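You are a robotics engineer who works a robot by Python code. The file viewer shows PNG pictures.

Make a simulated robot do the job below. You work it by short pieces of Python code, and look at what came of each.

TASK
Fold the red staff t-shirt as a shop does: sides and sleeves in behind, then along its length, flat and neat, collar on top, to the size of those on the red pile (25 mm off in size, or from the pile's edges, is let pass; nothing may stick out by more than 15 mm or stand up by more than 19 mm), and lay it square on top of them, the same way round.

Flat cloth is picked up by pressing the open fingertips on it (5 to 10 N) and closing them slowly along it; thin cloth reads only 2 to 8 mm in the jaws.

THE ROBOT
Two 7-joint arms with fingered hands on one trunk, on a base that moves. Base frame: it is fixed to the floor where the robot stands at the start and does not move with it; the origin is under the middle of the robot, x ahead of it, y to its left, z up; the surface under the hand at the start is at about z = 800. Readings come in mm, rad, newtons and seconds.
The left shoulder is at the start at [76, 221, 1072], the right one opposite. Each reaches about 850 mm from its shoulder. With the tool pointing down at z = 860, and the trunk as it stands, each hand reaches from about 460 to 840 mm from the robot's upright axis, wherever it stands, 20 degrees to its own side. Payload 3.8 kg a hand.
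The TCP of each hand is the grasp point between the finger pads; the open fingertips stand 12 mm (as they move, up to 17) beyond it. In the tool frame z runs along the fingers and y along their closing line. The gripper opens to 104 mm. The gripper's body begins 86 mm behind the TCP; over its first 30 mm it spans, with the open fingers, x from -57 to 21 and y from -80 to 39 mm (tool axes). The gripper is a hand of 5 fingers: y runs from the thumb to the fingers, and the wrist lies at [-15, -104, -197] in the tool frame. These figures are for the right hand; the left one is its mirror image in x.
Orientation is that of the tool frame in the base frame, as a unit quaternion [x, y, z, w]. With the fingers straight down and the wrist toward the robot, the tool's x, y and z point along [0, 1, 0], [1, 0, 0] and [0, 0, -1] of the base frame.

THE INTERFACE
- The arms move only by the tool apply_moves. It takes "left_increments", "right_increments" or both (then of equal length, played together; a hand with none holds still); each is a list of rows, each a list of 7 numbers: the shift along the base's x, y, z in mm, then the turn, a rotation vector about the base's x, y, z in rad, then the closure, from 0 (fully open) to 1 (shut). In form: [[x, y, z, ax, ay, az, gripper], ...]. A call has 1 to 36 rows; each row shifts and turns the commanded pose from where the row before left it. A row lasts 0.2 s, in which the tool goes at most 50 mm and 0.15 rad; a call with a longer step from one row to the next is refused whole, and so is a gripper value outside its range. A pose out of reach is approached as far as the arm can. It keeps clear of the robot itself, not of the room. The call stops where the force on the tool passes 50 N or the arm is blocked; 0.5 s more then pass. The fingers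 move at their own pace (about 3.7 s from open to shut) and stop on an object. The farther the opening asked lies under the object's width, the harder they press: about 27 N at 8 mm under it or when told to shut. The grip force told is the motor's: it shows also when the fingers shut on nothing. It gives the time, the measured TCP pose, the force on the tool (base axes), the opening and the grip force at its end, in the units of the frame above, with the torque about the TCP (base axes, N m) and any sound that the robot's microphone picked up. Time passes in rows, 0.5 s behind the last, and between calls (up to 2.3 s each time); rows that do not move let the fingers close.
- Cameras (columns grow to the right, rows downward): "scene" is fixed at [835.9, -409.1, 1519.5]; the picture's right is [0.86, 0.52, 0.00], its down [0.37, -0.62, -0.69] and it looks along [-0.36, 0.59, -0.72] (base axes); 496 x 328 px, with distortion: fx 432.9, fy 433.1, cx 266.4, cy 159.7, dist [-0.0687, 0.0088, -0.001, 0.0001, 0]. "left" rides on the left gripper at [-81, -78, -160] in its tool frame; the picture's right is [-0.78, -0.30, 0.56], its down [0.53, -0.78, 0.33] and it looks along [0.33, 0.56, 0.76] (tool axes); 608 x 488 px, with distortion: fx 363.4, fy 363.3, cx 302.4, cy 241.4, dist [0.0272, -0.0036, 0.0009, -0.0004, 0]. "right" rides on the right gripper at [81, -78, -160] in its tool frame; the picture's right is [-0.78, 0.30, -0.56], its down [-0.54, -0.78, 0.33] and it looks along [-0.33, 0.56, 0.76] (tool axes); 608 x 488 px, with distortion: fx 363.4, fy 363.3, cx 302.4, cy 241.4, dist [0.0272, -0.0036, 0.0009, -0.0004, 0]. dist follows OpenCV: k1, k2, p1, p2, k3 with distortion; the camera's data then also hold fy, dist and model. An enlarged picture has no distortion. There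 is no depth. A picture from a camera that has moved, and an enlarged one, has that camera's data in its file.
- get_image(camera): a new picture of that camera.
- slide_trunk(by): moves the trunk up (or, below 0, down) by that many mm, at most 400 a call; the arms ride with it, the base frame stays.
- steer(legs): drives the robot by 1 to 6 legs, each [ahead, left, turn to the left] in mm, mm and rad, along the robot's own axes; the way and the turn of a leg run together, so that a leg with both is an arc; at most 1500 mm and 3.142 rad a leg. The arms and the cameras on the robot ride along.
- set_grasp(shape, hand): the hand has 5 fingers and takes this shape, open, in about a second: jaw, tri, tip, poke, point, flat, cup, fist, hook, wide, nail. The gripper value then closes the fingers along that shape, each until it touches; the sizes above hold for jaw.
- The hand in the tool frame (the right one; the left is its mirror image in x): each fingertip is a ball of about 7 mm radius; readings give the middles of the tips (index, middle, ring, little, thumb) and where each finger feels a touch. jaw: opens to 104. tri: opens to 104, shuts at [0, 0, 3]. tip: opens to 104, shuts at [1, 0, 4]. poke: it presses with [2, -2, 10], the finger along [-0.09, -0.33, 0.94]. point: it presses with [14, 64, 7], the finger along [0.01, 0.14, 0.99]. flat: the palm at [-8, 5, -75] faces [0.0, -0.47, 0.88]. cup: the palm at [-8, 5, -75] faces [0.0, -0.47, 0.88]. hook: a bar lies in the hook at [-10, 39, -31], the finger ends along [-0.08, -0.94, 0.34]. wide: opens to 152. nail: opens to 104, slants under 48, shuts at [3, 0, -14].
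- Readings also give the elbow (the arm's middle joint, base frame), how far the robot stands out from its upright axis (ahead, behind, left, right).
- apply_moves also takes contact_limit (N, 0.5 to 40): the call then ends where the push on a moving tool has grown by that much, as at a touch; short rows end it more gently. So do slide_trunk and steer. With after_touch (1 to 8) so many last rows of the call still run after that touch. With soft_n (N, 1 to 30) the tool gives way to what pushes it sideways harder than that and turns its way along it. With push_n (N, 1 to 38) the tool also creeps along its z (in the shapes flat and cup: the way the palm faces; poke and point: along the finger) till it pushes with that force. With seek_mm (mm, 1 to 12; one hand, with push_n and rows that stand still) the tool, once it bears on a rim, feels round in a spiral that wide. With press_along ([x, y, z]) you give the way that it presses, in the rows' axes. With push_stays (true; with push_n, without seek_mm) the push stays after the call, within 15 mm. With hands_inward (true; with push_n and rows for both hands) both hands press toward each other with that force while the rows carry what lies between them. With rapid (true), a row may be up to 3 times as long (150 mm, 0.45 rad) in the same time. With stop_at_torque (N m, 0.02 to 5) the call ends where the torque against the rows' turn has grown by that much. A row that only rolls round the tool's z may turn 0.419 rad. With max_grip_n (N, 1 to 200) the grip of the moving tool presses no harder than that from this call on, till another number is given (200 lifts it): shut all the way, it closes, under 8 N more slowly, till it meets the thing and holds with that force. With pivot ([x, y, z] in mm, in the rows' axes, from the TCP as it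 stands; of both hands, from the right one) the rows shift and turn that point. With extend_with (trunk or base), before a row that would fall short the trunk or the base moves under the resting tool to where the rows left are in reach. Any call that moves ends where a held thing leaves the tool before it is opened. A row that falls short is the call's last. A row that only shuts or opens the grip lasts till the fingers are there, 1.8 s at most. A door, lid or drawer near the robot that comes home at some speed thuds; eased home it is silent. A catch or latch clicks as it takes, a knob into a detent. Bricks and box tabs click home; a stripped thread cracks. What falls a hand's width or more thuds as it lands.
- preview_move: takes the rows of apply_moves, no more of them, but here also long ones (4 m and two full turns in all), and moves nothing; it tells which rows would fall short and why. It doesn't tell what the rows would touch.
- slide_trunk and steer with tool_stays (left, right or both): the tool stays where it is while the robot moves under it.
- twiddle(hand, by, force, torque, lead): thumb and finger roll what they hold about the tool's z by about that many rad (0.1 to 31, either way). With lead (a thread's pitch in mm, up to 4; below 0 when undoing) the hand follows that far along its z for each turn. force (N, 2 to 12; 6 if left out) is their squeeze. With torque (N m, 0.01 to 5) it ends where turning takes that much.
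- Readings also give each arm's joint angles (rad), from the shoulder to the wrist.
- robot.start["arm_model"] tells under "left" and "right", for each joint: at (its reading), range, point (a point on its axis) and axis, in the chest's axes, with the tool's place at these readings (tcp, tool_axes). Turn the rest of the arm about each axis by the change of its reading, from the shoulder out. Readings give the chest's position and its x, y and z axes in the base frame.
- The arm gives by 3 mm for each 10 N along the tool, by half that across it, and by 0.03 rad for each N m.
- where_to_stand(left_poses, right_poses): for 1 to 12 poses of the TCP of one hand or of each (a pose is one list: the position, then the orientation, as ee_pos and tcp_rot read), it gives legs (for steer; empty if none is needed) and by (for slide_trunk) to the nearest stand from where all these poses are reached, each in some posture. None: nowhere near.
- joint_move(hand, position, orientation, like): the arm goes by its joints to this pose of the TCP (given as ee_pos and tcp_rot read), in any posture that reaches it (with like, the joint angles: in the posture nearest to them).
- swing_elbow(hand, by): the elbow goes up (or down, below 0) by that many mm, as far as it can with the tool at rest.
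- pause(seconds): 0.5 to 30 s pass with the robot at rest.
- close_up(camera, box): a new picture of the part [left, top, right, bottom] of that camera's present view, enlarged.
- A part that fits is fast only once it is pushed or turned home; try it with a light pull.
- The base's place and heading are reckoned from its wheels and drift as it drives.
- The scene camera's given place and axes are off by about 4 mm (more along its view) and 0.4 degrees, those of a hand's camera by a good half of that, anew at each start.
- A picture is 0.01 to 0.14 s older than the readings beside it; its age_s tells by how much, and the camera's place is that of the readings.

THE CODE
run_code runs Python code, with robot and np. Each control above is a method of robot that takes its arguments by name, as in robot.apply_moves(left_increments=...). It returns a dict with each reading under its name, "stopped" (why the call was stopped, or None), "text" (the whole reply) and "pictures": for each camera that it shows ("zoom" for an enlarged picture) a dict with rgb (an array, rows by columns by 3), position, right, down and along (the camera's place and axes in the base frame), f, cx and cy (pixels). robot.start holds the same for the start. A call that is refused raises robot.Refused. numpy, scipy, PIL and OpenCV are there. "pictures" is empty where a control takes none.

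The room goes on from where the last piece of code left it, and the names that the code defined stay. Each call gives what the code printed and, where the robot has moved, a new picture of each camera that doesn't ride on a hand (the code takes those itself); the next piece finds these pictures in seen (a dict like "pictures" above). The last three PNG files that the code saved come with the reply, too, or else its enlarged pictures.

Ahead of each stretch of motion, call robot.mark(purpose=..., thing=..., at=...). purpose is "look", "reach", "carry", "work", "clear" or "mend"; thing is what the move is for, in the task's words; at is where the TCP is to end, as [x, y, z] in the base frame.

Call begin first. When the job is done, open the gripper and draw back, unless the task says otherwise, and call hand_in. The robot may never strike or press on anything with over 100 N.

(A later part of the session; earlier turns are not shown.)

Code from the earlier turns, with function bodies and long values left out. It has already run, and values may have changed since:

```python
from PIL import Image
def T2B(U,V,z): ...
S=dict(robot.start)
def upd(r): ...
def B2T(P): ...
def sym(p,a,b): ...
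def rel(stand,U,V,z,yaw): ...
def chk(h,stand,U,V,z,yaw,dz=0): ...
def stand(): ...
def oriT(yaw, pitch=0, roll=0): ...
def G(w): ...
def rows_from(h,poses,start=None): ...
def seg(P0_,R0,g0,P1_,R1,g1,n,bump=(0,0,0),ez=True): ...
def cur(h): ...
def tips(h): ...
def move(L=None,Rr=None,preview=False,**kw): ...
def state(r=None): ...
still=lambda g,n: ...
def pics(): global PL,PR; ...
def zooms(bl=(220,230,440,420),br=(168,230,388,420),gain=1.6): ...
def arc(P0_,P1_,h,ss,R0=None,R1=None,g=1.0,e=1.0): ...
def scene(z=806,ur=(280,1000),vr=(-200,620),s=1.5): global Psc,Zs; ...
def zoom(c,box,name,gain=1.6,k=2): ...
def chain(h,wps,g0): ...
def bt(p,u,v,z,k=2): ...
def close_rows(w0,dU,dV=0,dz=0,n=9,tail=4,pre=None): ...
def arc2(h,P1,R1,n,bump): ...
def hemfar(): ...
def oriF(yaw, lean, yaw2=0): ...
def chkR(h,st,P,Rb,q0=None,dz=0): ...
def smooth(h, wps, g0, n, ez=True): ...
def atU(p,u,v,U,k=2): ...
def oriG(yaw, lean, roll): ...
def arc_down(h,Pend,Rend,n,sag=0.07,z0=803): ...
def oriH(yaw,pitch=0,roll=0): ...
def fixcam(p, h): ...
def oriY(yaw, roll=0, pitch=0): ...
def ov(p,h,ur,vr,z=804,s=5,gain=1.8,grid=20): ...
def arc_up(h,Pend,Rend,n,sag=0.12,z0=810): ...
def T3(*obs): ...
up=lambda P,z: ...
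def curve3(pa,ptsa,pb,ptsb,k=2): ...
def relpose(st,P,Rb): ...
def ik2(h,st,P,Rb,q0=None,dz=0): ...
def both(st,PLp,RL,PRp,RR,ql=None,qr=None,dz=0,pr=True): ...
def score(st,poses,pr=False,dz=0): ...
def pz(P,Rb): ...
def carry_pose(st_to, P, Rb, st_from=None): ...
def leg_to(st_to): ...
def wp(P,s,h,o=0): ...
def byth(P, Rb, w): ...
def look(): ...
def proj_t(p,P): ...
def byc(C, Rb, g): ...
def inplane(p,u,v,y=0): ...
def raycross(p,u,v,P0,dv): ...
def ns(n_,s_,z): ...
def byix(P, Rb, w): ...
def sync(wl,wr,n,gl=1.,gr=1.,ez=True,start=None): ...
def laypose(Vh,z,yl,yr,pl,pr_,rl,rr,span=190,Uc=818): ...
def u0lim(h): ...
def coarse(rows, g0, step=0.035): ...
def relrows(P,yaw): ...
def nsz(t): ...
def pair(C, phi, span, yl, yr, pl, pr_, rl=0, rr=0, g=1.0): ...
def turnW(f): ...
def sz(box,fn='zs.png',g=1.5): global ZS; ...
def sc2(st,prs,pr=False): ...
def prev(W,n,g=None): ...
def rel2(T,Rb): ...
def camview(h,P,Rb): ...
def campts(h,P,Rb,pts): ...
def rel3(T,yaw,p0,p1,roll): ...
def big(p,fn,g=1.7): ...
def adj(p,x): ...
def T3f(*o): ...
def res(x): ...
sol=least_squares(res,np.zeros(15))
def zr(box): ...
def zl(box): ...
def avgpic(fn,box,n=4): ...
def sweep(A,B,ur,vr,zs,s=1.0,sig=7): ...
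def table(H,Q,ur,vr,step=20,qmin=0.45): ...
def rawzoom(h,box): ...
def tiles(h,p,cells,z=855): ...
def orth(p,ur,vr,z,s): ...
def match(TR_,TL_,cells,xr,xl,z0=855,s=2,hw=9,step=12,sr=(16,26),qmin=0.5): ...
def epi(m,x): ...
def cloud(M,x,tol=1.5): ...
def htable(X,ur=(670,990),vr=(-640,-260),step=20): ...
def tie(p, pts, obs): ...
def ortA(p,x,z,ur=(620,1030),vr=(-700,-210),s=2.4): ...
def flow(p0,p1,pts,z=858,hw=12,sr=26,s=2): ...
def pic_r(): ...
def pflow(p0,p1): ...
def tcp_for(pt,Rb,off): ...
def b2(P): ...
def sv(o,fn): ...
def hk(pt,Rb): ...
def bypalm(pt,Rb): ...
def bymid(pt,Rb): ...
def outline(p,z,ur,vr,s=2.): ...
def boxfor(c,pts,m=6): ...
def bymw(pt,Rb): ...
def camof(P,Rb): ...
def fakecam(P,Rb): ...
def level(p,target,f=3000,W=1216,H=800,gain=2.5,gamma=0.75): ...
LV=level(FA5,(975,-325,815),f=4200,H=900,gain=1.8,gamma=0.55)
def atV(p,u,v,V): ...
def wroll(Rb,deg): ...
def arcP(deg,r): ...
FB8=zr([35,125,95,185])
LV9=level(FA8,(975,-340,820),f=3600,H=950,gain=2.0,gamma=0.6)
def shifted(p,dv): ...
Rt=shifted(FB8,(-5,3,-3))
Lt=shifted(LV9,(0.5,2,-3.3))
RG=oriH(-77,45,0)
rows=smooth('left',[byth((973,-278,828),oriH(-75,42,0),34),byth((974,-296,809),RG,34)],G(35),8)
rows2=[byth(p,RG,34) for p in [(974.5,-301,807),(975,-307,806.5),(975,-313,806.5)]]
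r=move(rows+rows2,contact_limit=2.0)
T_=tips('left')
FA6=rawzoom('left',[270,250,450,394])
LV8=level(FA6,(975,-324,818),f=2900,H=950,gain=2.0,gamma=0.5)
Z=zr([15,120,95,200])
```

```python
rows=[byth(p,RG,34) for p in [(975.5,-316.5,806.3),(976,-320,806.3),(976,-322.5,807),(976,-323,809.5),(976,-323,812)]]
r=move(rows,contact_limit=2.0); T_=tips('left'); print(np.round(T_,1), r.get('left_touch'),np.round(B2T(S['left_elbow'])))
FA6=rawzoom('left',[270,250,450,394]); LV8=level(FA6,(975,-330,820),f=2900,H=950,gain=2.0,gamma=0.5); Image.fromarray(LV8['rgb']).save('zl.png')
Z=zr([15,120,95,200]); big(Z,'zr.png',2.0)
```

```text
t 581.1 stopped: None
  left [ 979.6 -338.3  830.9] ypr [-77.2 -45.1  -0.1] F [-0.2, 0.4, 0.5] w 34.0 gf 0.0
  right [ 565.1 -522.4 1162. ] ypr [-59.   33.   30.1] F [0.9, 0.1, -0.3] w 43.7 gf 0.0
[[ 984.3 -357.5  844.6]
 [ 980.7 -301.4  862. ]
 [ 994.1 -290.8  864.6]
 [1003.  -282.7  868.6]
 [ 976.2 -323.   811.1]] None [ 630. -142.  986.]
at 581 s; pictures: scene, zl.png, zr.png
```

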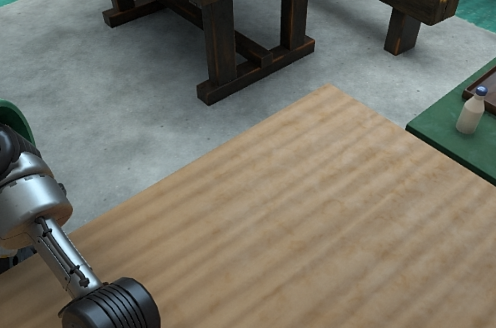

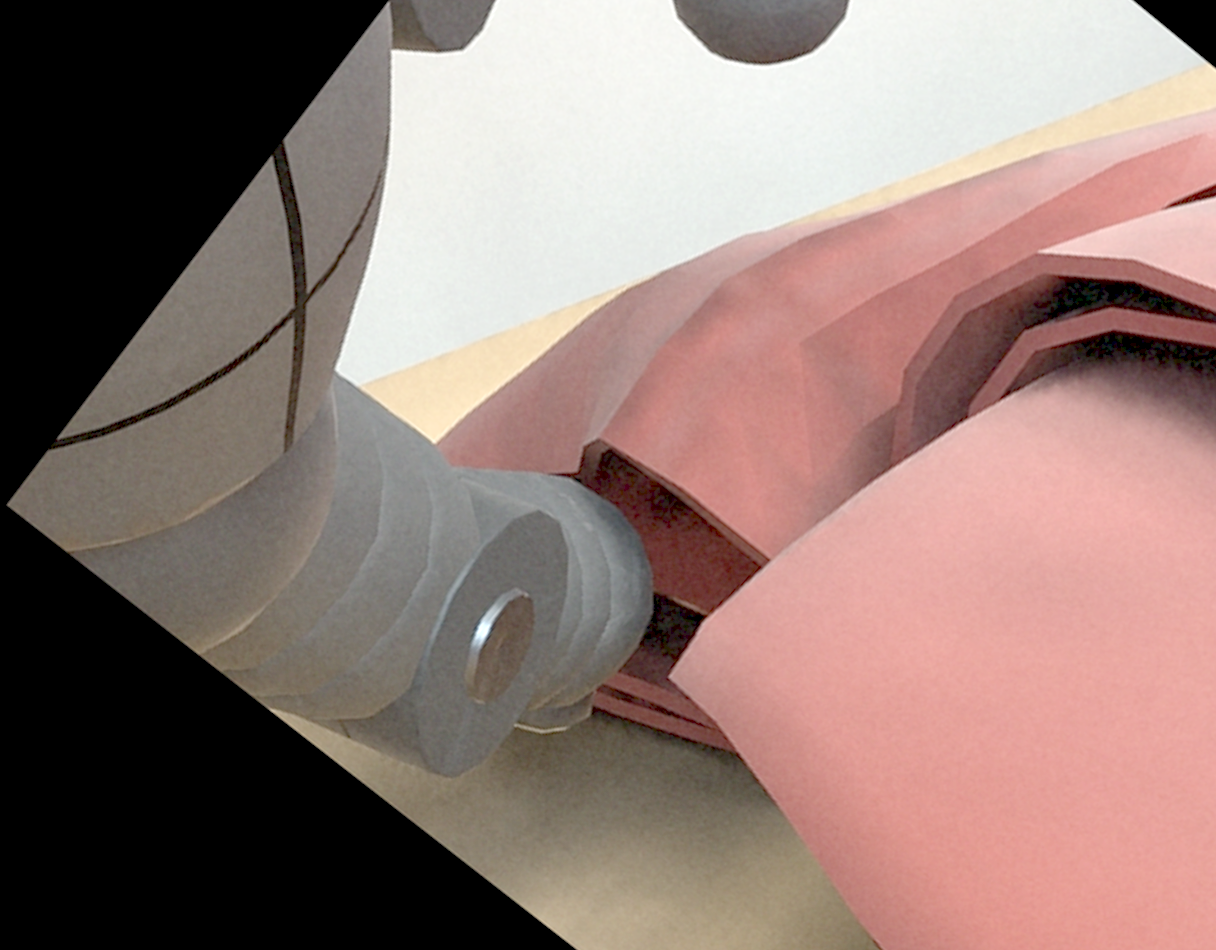

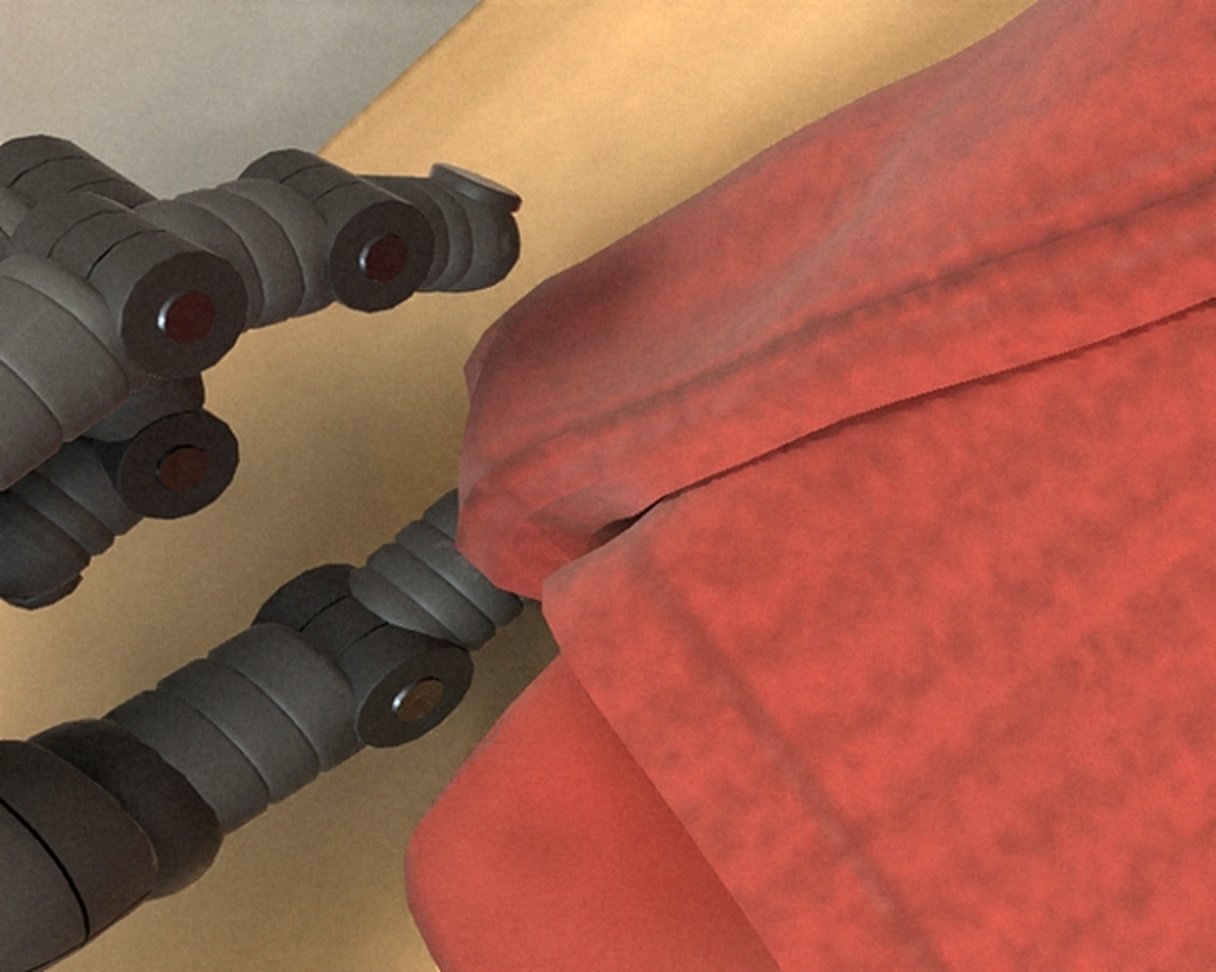

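```python
TH=tips('left')[4]+[-0.5,-1.5,0.5]
rows=[byth(TH+[0,0,dz],RG,w) for w,dz in [(28,0),(22,.5),(16,1),(10,2)]]
Pp=byth(TH+[0,0,2.5],RG,7)[0]; rows+=[(Pp,RG,1.),(Pp,RG,1.),(Pp,RG,1.)]
r=move(rows,max_grip_n=10); print(np.round(tips('left'),1), r.get('left_touch'))
P0,_=cur('left')
rows=smooth('left',[(P0+[-3,3,18],RG,1.),(P0+[-8,5,36],RG,1.)],1.,7)
r=move(rows)
FA6=rawzoom('left',[250,240,490,432]); LV8=level(FA6,(972,-330,835),f=2200,H=950,gain=2.0,gamma=0.5); Image.fromarray(LV8['rgb']).save('zl.png')
Z=zr([0,90,150,220]); big(Z,'zr.png',2.0)
```

```text
t 584.0 stopped: None
  left [ 977.9 -330.1  824.3] ypr [-77.2 -45.1  -0.1] F [-0.6, 0.3, 1.0] w 0.0 gf 10.0
  right [ 565.  -522.5 1162.2] ypr [-59.   33.   30.1] F [0.8, -0.3, 0.0] w 43.7 gf 0.1
[[ 970.4 -328.8  820.3]
 [ 977.7 -289.8  859.9]
 [ 991.9 -277.1  862.5]
 [1001.6 -270.7  866.9]
 [ 982.5 -331.6  825.9]] None
t 586.0 stopped: None
  left [ 970.3 -324.7  860.3] ypr [-76.9 -44.9   0.2] F [-0.3, 0.4, 0.3] w 0.0 gf 10.0
  right [ 565.  -522.5 1162.1] ypr [-59.   33.   30.1] F [0.8, -0.1, -0.1] w 43.7 gf 0.0
at 586 s; pictures: scene, zl.png, zr.png
```

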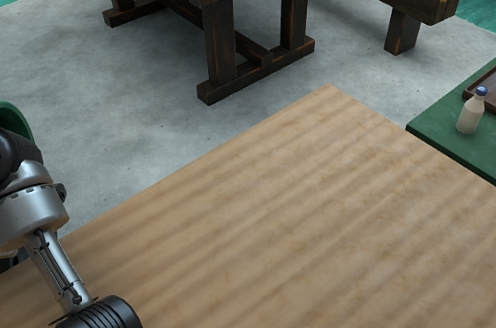

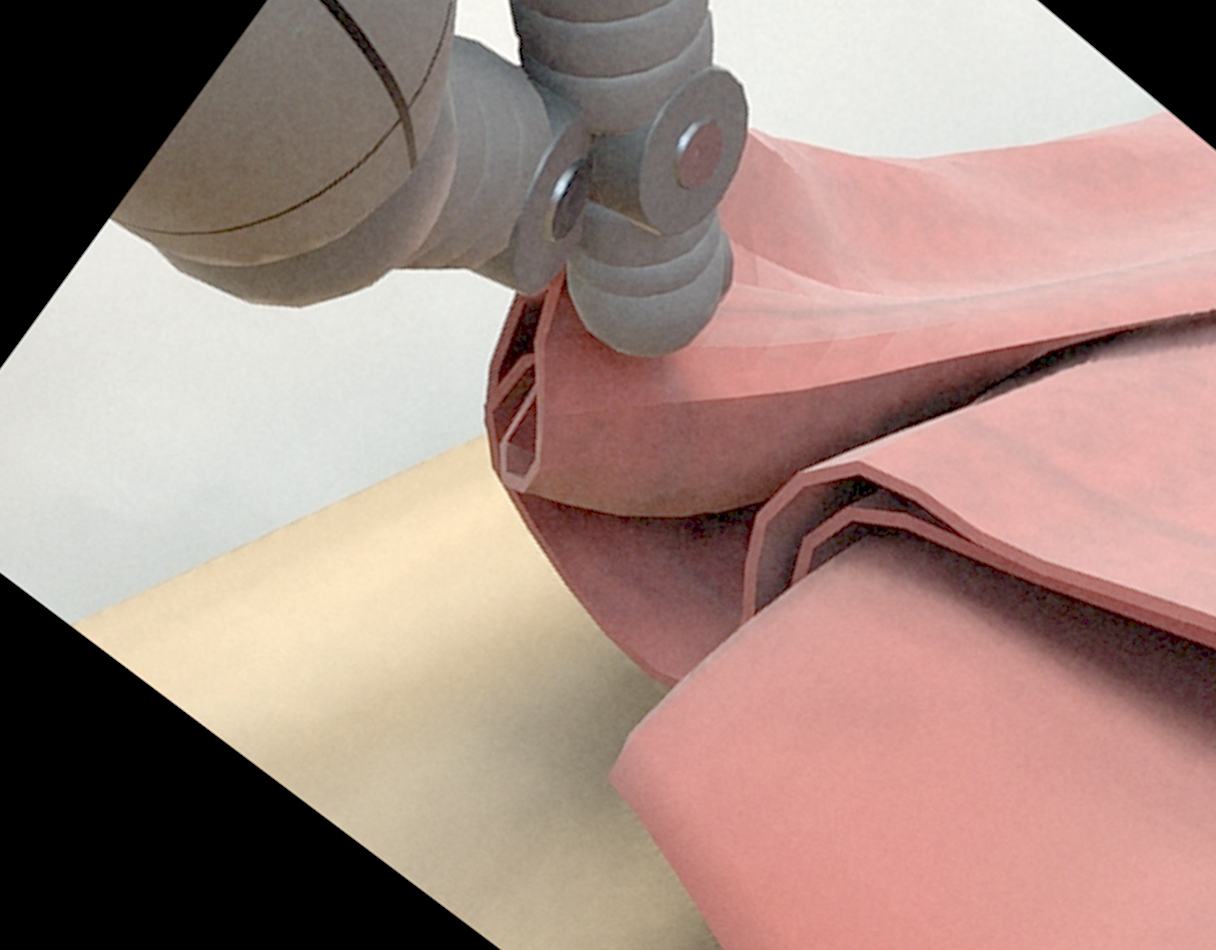

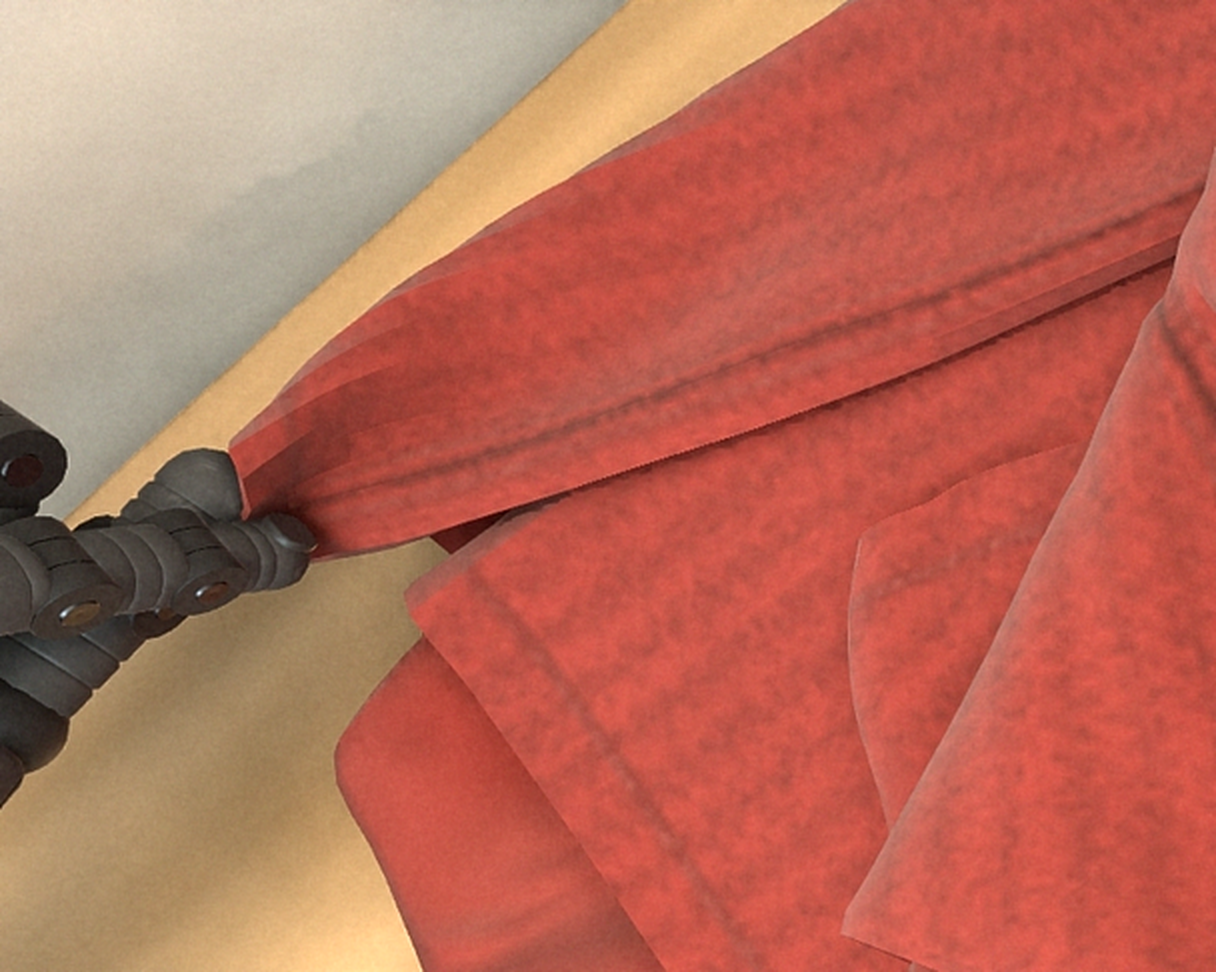

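```python
robot.mark(purpose='mend',thing='far flap at the hem of the red staff t-shirt (fold it back in)',at=b2((865,-317,858)))
rows=smooth('left',[((950,-322,878),oriH(-77,43,0),1.),((915,-318,884),oriH(-79,41,0),1.),((880,-317,877),oriH(-82,40,0),1.)],1.,14)
print(move(rows,preview=True))
r=move(rows); T_=tips('left'); print(np.round(T_,1),np.round(B2T(S['left_elbow'])))
FA6=rawzoom('left',[250,230,530,454]); LV8=level(FA6,(900,-335,855),f=1800,H=950,gain=2.0,gamma=0.5); Image.fromarray(LV8['rgb']).save('zl.png')
Z=pic_r(); big(Z,'z.png'); sv(ortA(Z,sol.x[:6],845),'o2.png')
```

```text
every row is in reach
t 589.2 stopped: None
  left [ 879.3 -317.   877.3] ypr [-81.8 -40.   -0.2] F [-0.2, 0.3, 0.7] w 0.0 gf 10.1
  right [ 564.9 -522.3 1162.3] ypr [-59.   33.   30.1] F [0.7, 0.1, -0.1] w 43.7 gf 0.1
[[ 871.9 -314.7  873.6]
 [ 882.7 -277.   921.8]
 [ 897.9 -266.8  925.2]
 [ 909.5 -261.9  927.3]
 [ 883.6 -319.3  879.5]] [ 559. -186.  867.]
at 589 s; pictures: scene, zl.png, z.png, o2.png
```

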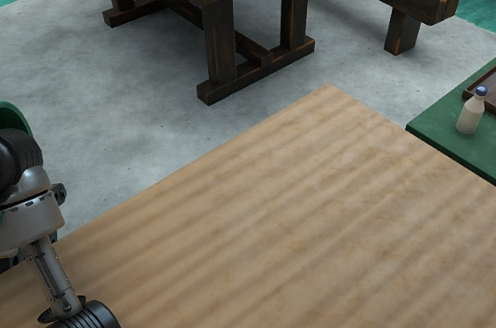

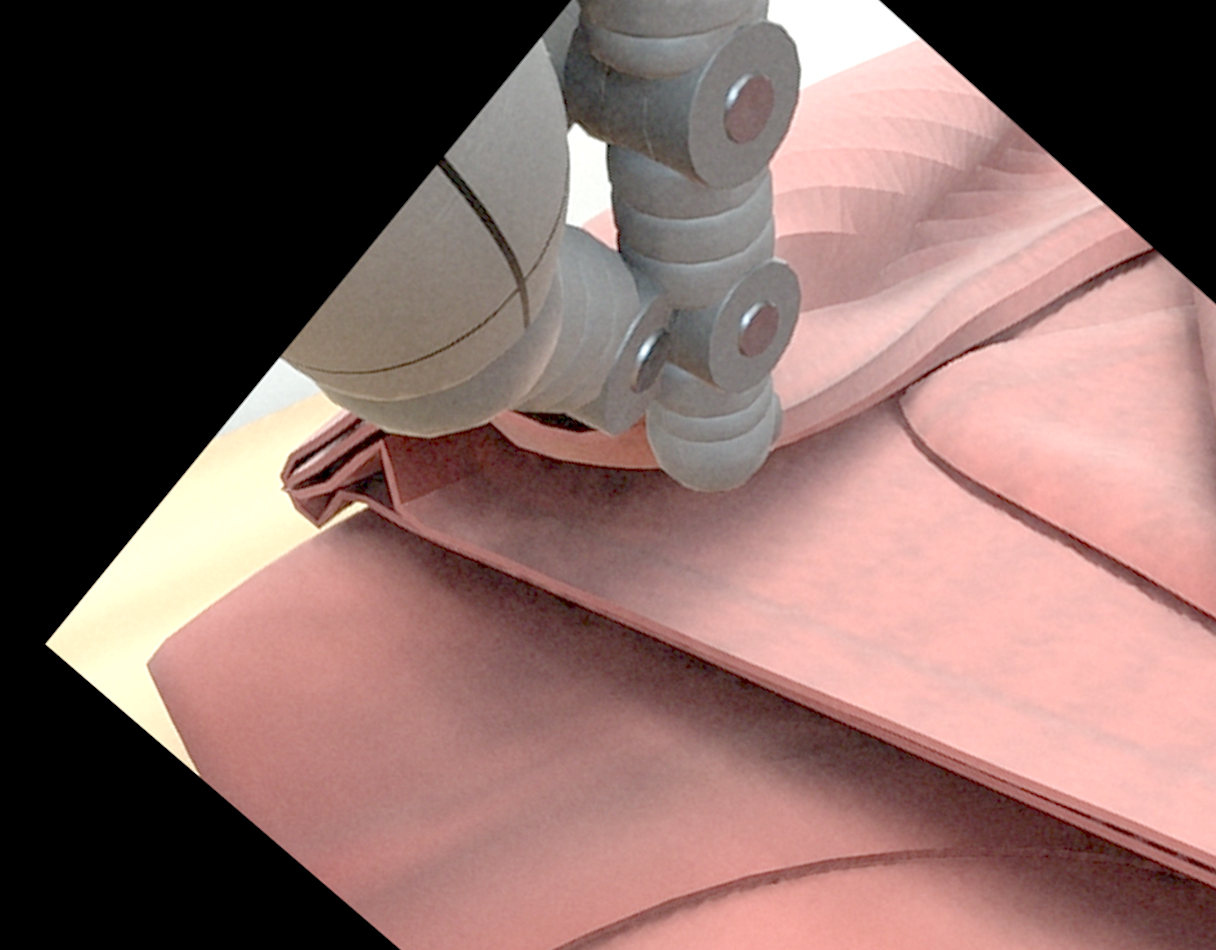

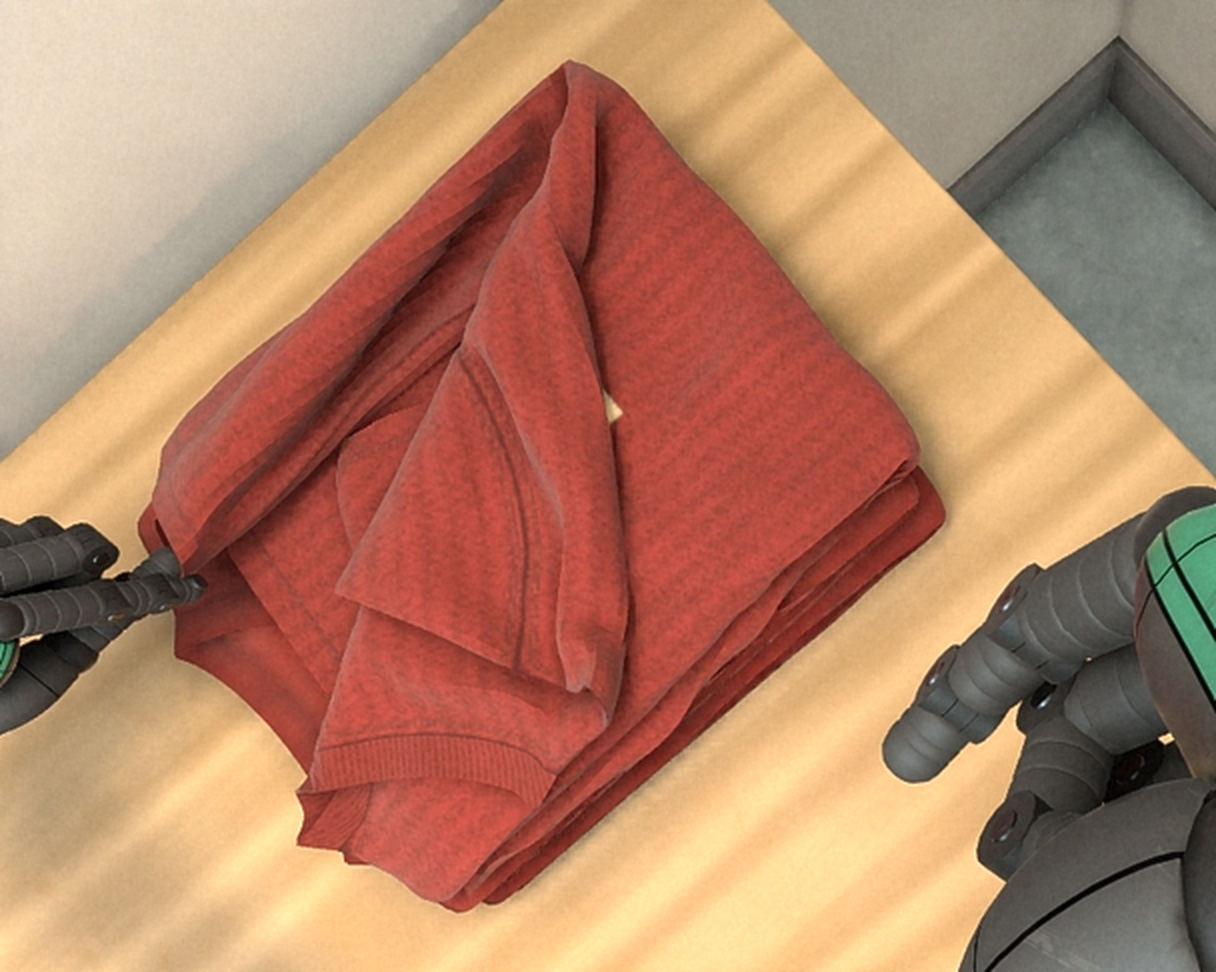

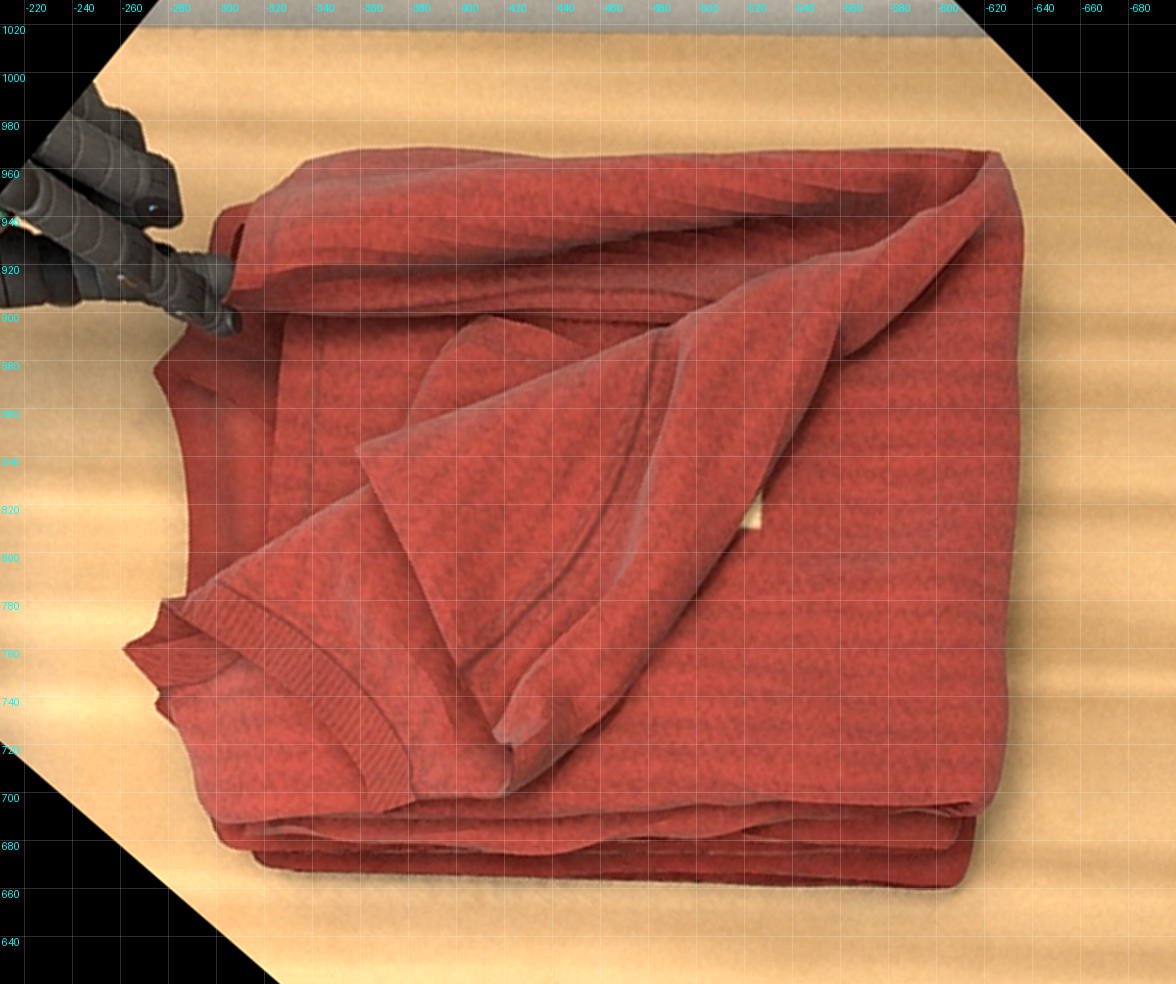

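```python
r=upd(robot.swing_elbow(hand='left',by=120)); state(r); print(np.round(B2T(S['left_elbow'])),S['left_joint angles'])
rows=smooth('left',[((868,-326,890),oriH(-80,35,0),1.),((850,-331,884),oriH(-78,32,0),1.)],1.,8)
print(move(rows,preview=True))
if B2T(S['left_elbow'])[2]>930:
    r=move(rows); T_=tips('left'); print(np.round(T_,1),np.round(B2T(S['left_elbow'])))
FA6=rawzoom('left',[250,200,570,456]); LV8=level(FA6,(885,-350,855),f=1600,H=950,gain=1.7,gamma=0.7); Image.fromarray(LV8['rgb']).save('zl.png')
Z=pic_r(); big(Z,'z.png'); sv(ortA(Z,sol.x[:6],845),'o2.png')
```

```text
t 591.6 stopped: None
  left [ 879.6 -317.3  877.4] ypr [-82.2 -39.9   0.2] F [-0.2, 0.1, 0.4] w 0.0 gf 9.9
  right [ 564.8 -522.3 1162.1] ypr [-59.   33.   30.1] F [0.8, -0.2, 0.0] w 43.7 gf 0.1
[567.  26. 987.] [0.731, 1.232, -0.496, 1.309, 2.599, -0.922, -1.463]
every row is in reach
t 593.6 stopped: None
  left [ 850.1 -331.1  883.4] ypr [-78.1 -32.3   0. ] F [-0.3, -0.1, 0.5] w 0.0 gf 10.3
  right [ 564.9 -522.5 1162.2] ypr [-59.   33.   30.1] F [0.7, -0.3, 0.2] w 43.7 gf 0.1
[[ 842.5 -328.9  880.1]
 [ 851.9 -297.3  932.7]
 [ 866.6 -286.6  937.3]
 [ 877.9 -281.2  939.8]
 [ 854.6 -333.5  885.2]] [ 555.   50. 1019.]
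at 594 s; pictures: scene, zl.png, z.png, o2.png
```

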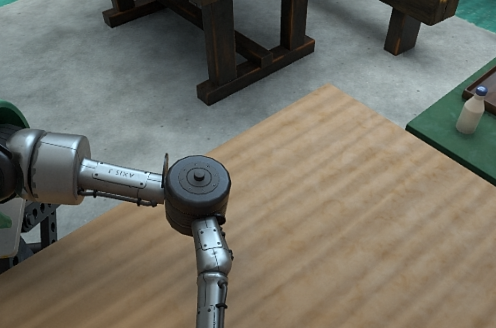

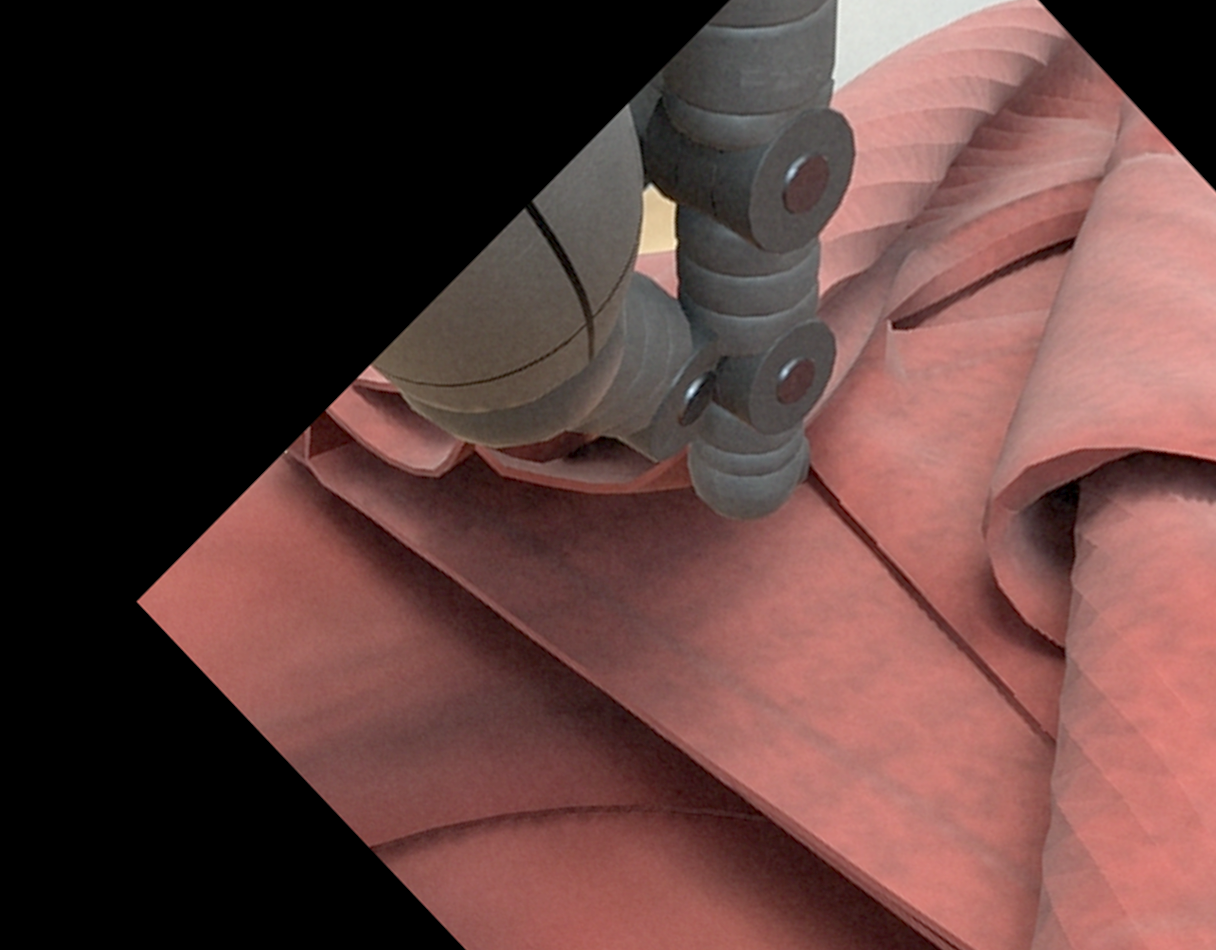

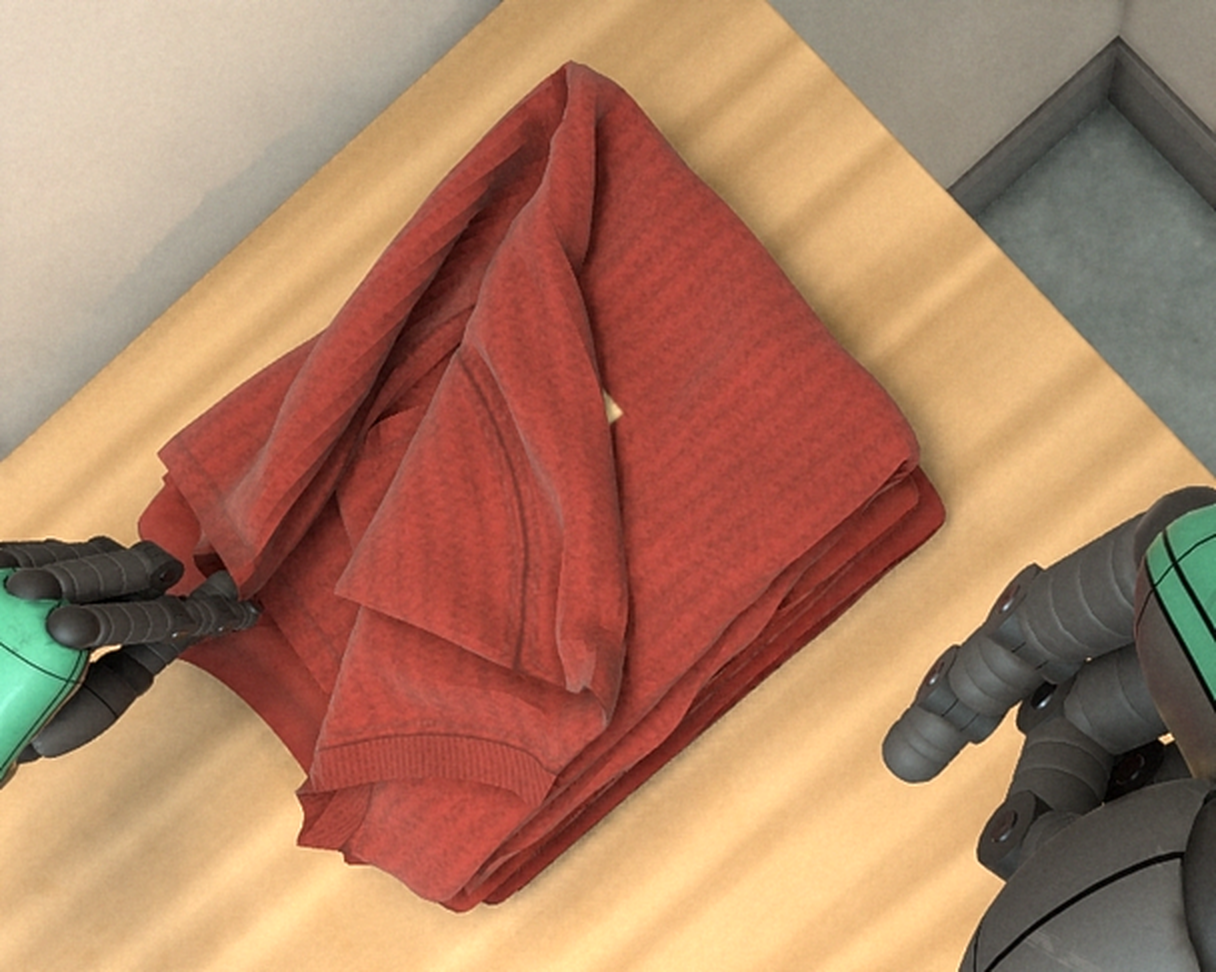

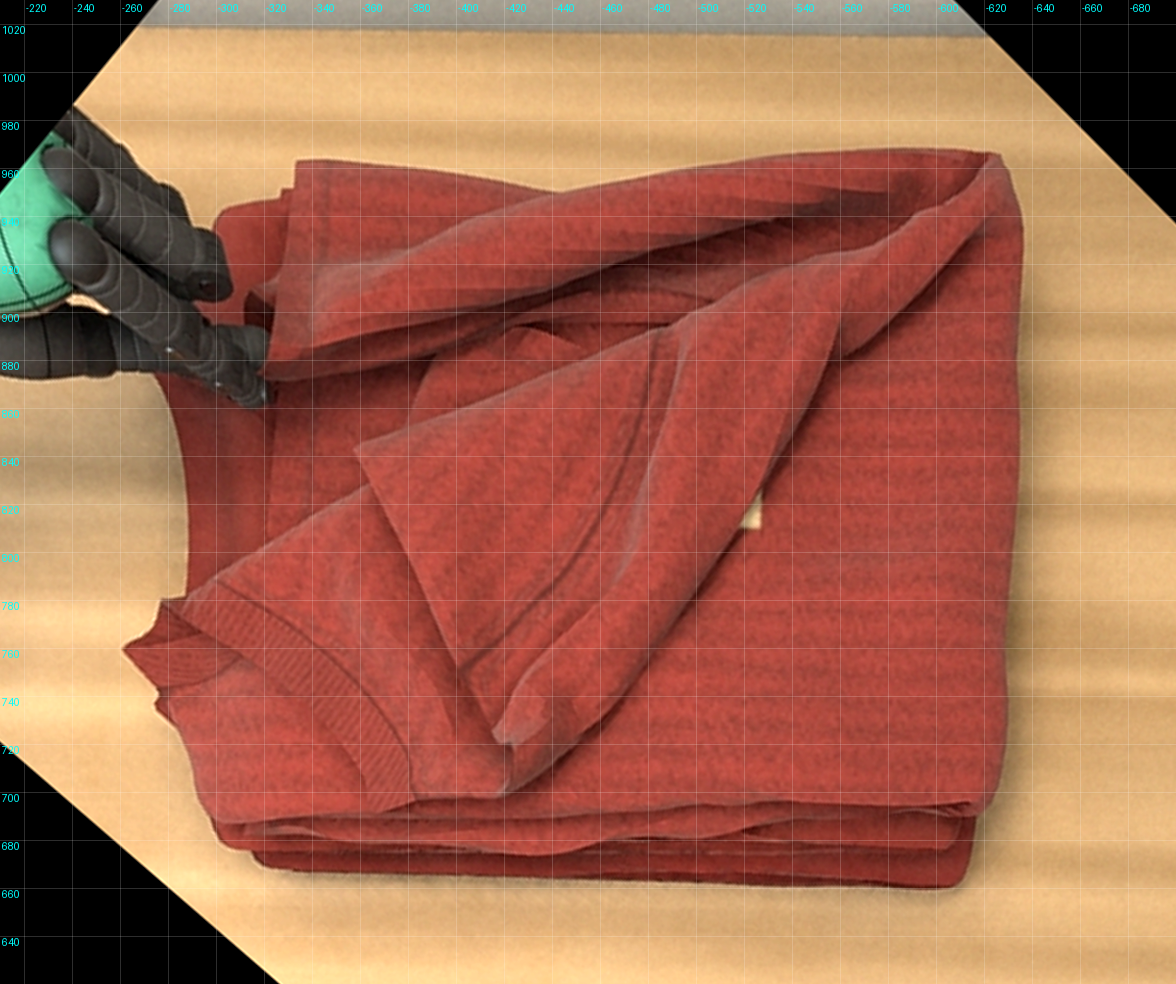

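```python
Zp=Z
rows=smooth('left',[((842,-321,882),oriH(-78,32,0),1.),((836,-313,878),oriH(-78,32,0),1.)],1.,7)
r=move(rows); T_=tips('left'); print(np.round(T_,1),np.round(B2T(S['left_elbow'])))
FA6=rawzoom('left',[250,170,608,456]); LV8=level(FA6,(880,-360,855),f=1400,H=950,gain=1.7,gamma=0.7); Image.fromarray(LV8['rgb']).save('zl.png')
Z=pic_r(); big(Z,'z.png'); sv(ortA(Z,sol.x[:6],845),'o2.png')
```

```text
t 596.0 stopped: None
  left [ 835.7 -312.7  878.7] ypr [-77.5 -31.8  -0.3] F [-0.2, 0.0, 0.6] w 0.0 gf 10.2
  right [ 564.9 -522.6 1162.2] ypr [-59.   33.   30.1] F [0.7, -0.2, 0.0] w 43.7 gf 0.1
[[ 828.1 -310.5  875.5]
 [ 837.6 -279.2  928.3]
 [ 852.2 -268.5  932.8]
 [ 863.5 -263.   935.3]
 [ 840.3 -315.   880.5]] [ 544.   66. 1048.]
at 596 s; pictures: scene, zl.png, z.png, o2.png
```

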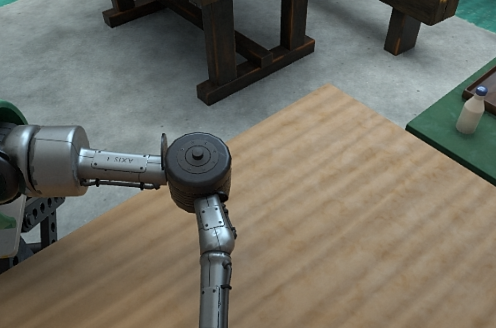

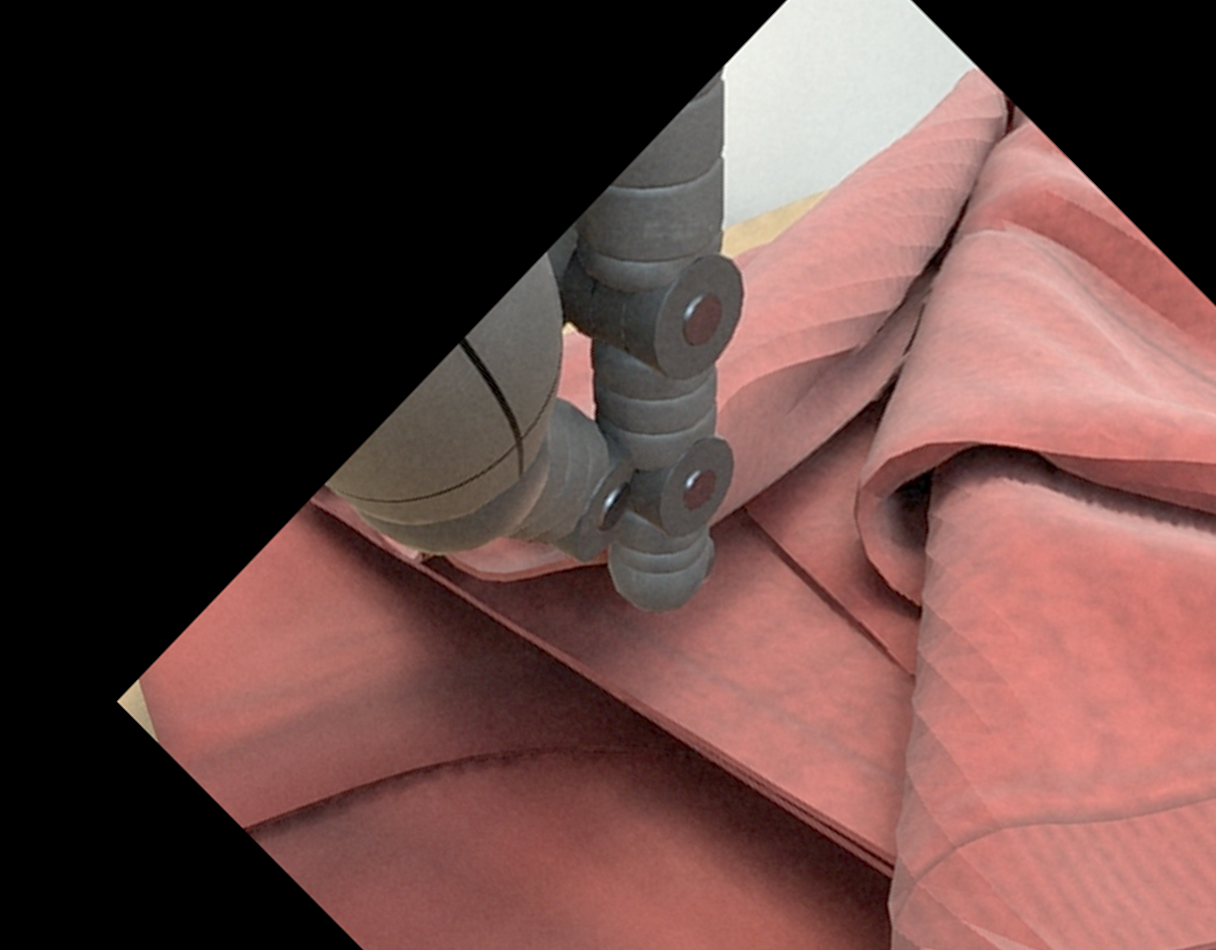

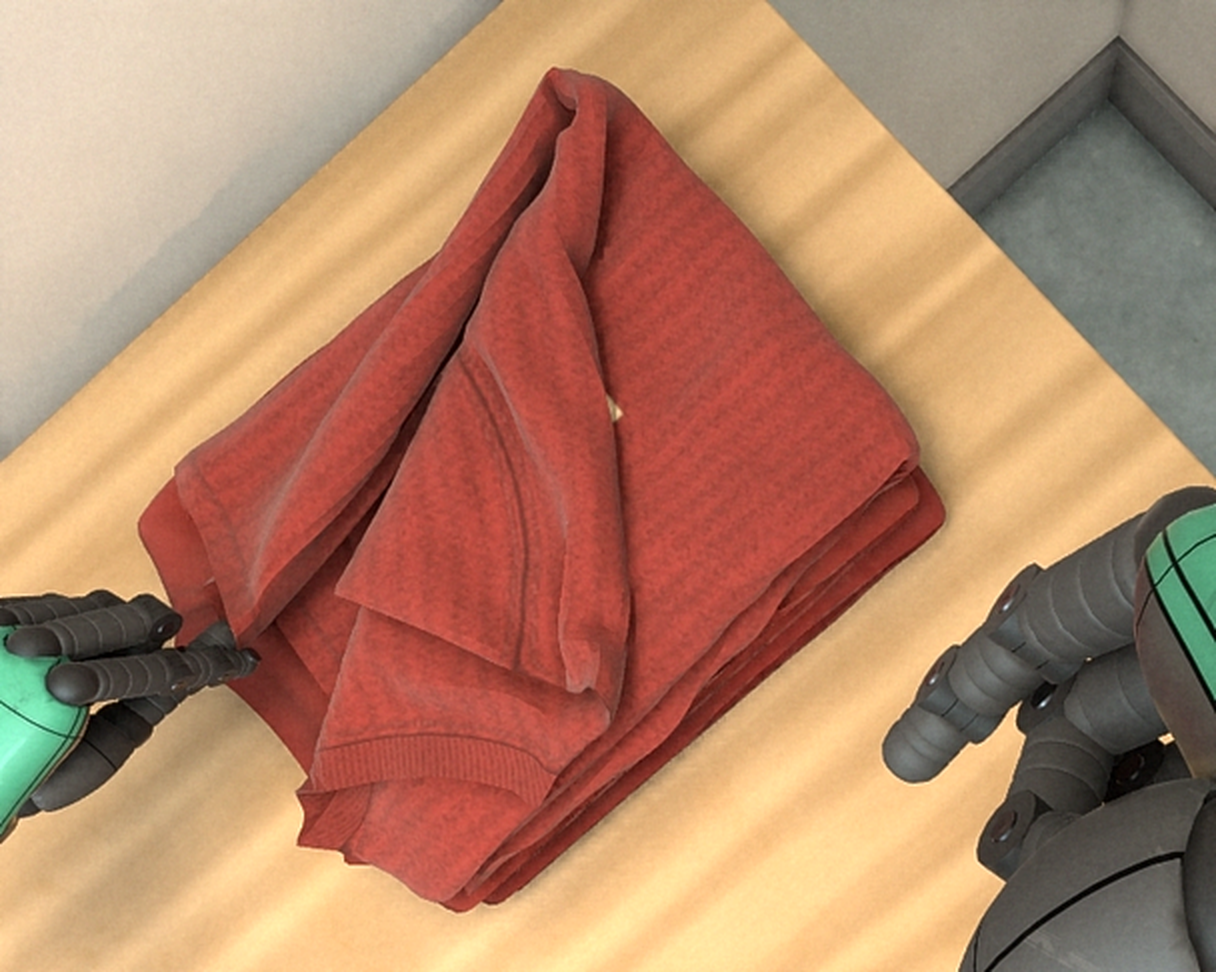

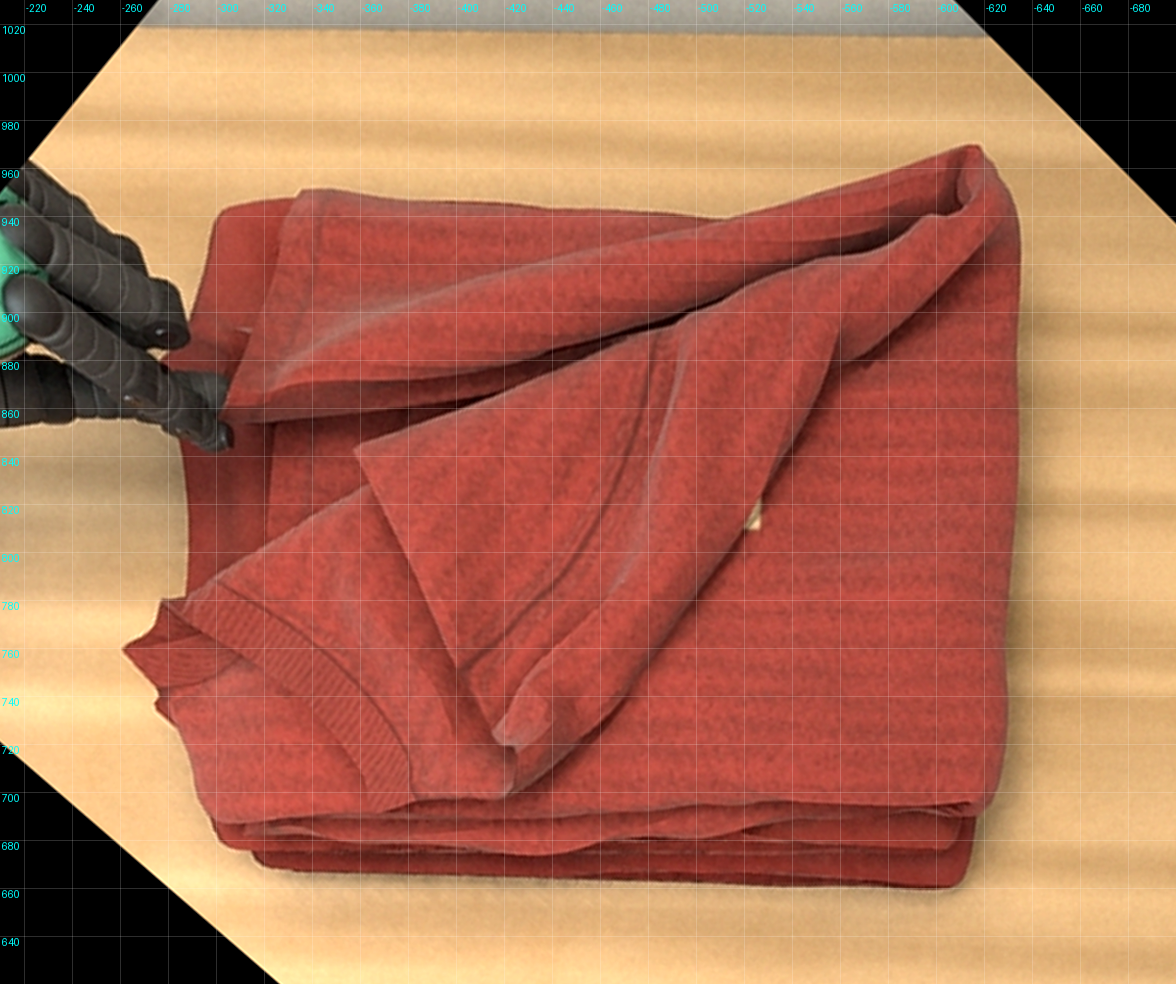

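```python
rows=smooth('left',[((858,-322,874),oriH(-78,32,0),1.),((888,-326,872),oriH(-78,32,0),1.)],1.,9)
r=move(rows); T_=tips('left'); print(np.round(T_,1),np.round(B2T(S['left_elbow'])))
FA6=rawzoom('left',[250,190,580,456]); LV8=level(FA6,(900,-350,855),f=1600,H=950,gain=1.7,gamma=0.7); Image.fromarray(LV8['rgb']).save('zl.png')
Z=pic_r(); big(Z,'z.png'); sv(ortA(Z,sol.x[:6],845),'o2.png')
```

```text
t 598.4 stopped: None
  left [ 888.5 -325.9  871.2] ypr [-78.1 -32.    0. ] F [-0.4, 0.4, 0.4] w 0.0 gf 9.6
  right [ 565.  -522.5 1162.2] ypr [-59.   33.   30.1] F [0.7, -0.3, 0.0] w 43.7 gf 0.0
[[ 880.9 -323.7  867.9]
 [ 890.4 -292.3  920.7]
 [ 905.  -281.7  925.3]
 [ 916.4 -276.3  927.9]
 [ 893.  -328.3  873. ]] [573.  21. 989.]
at 598 s; pictures: scene, zl.png, z.png, o2.png
```

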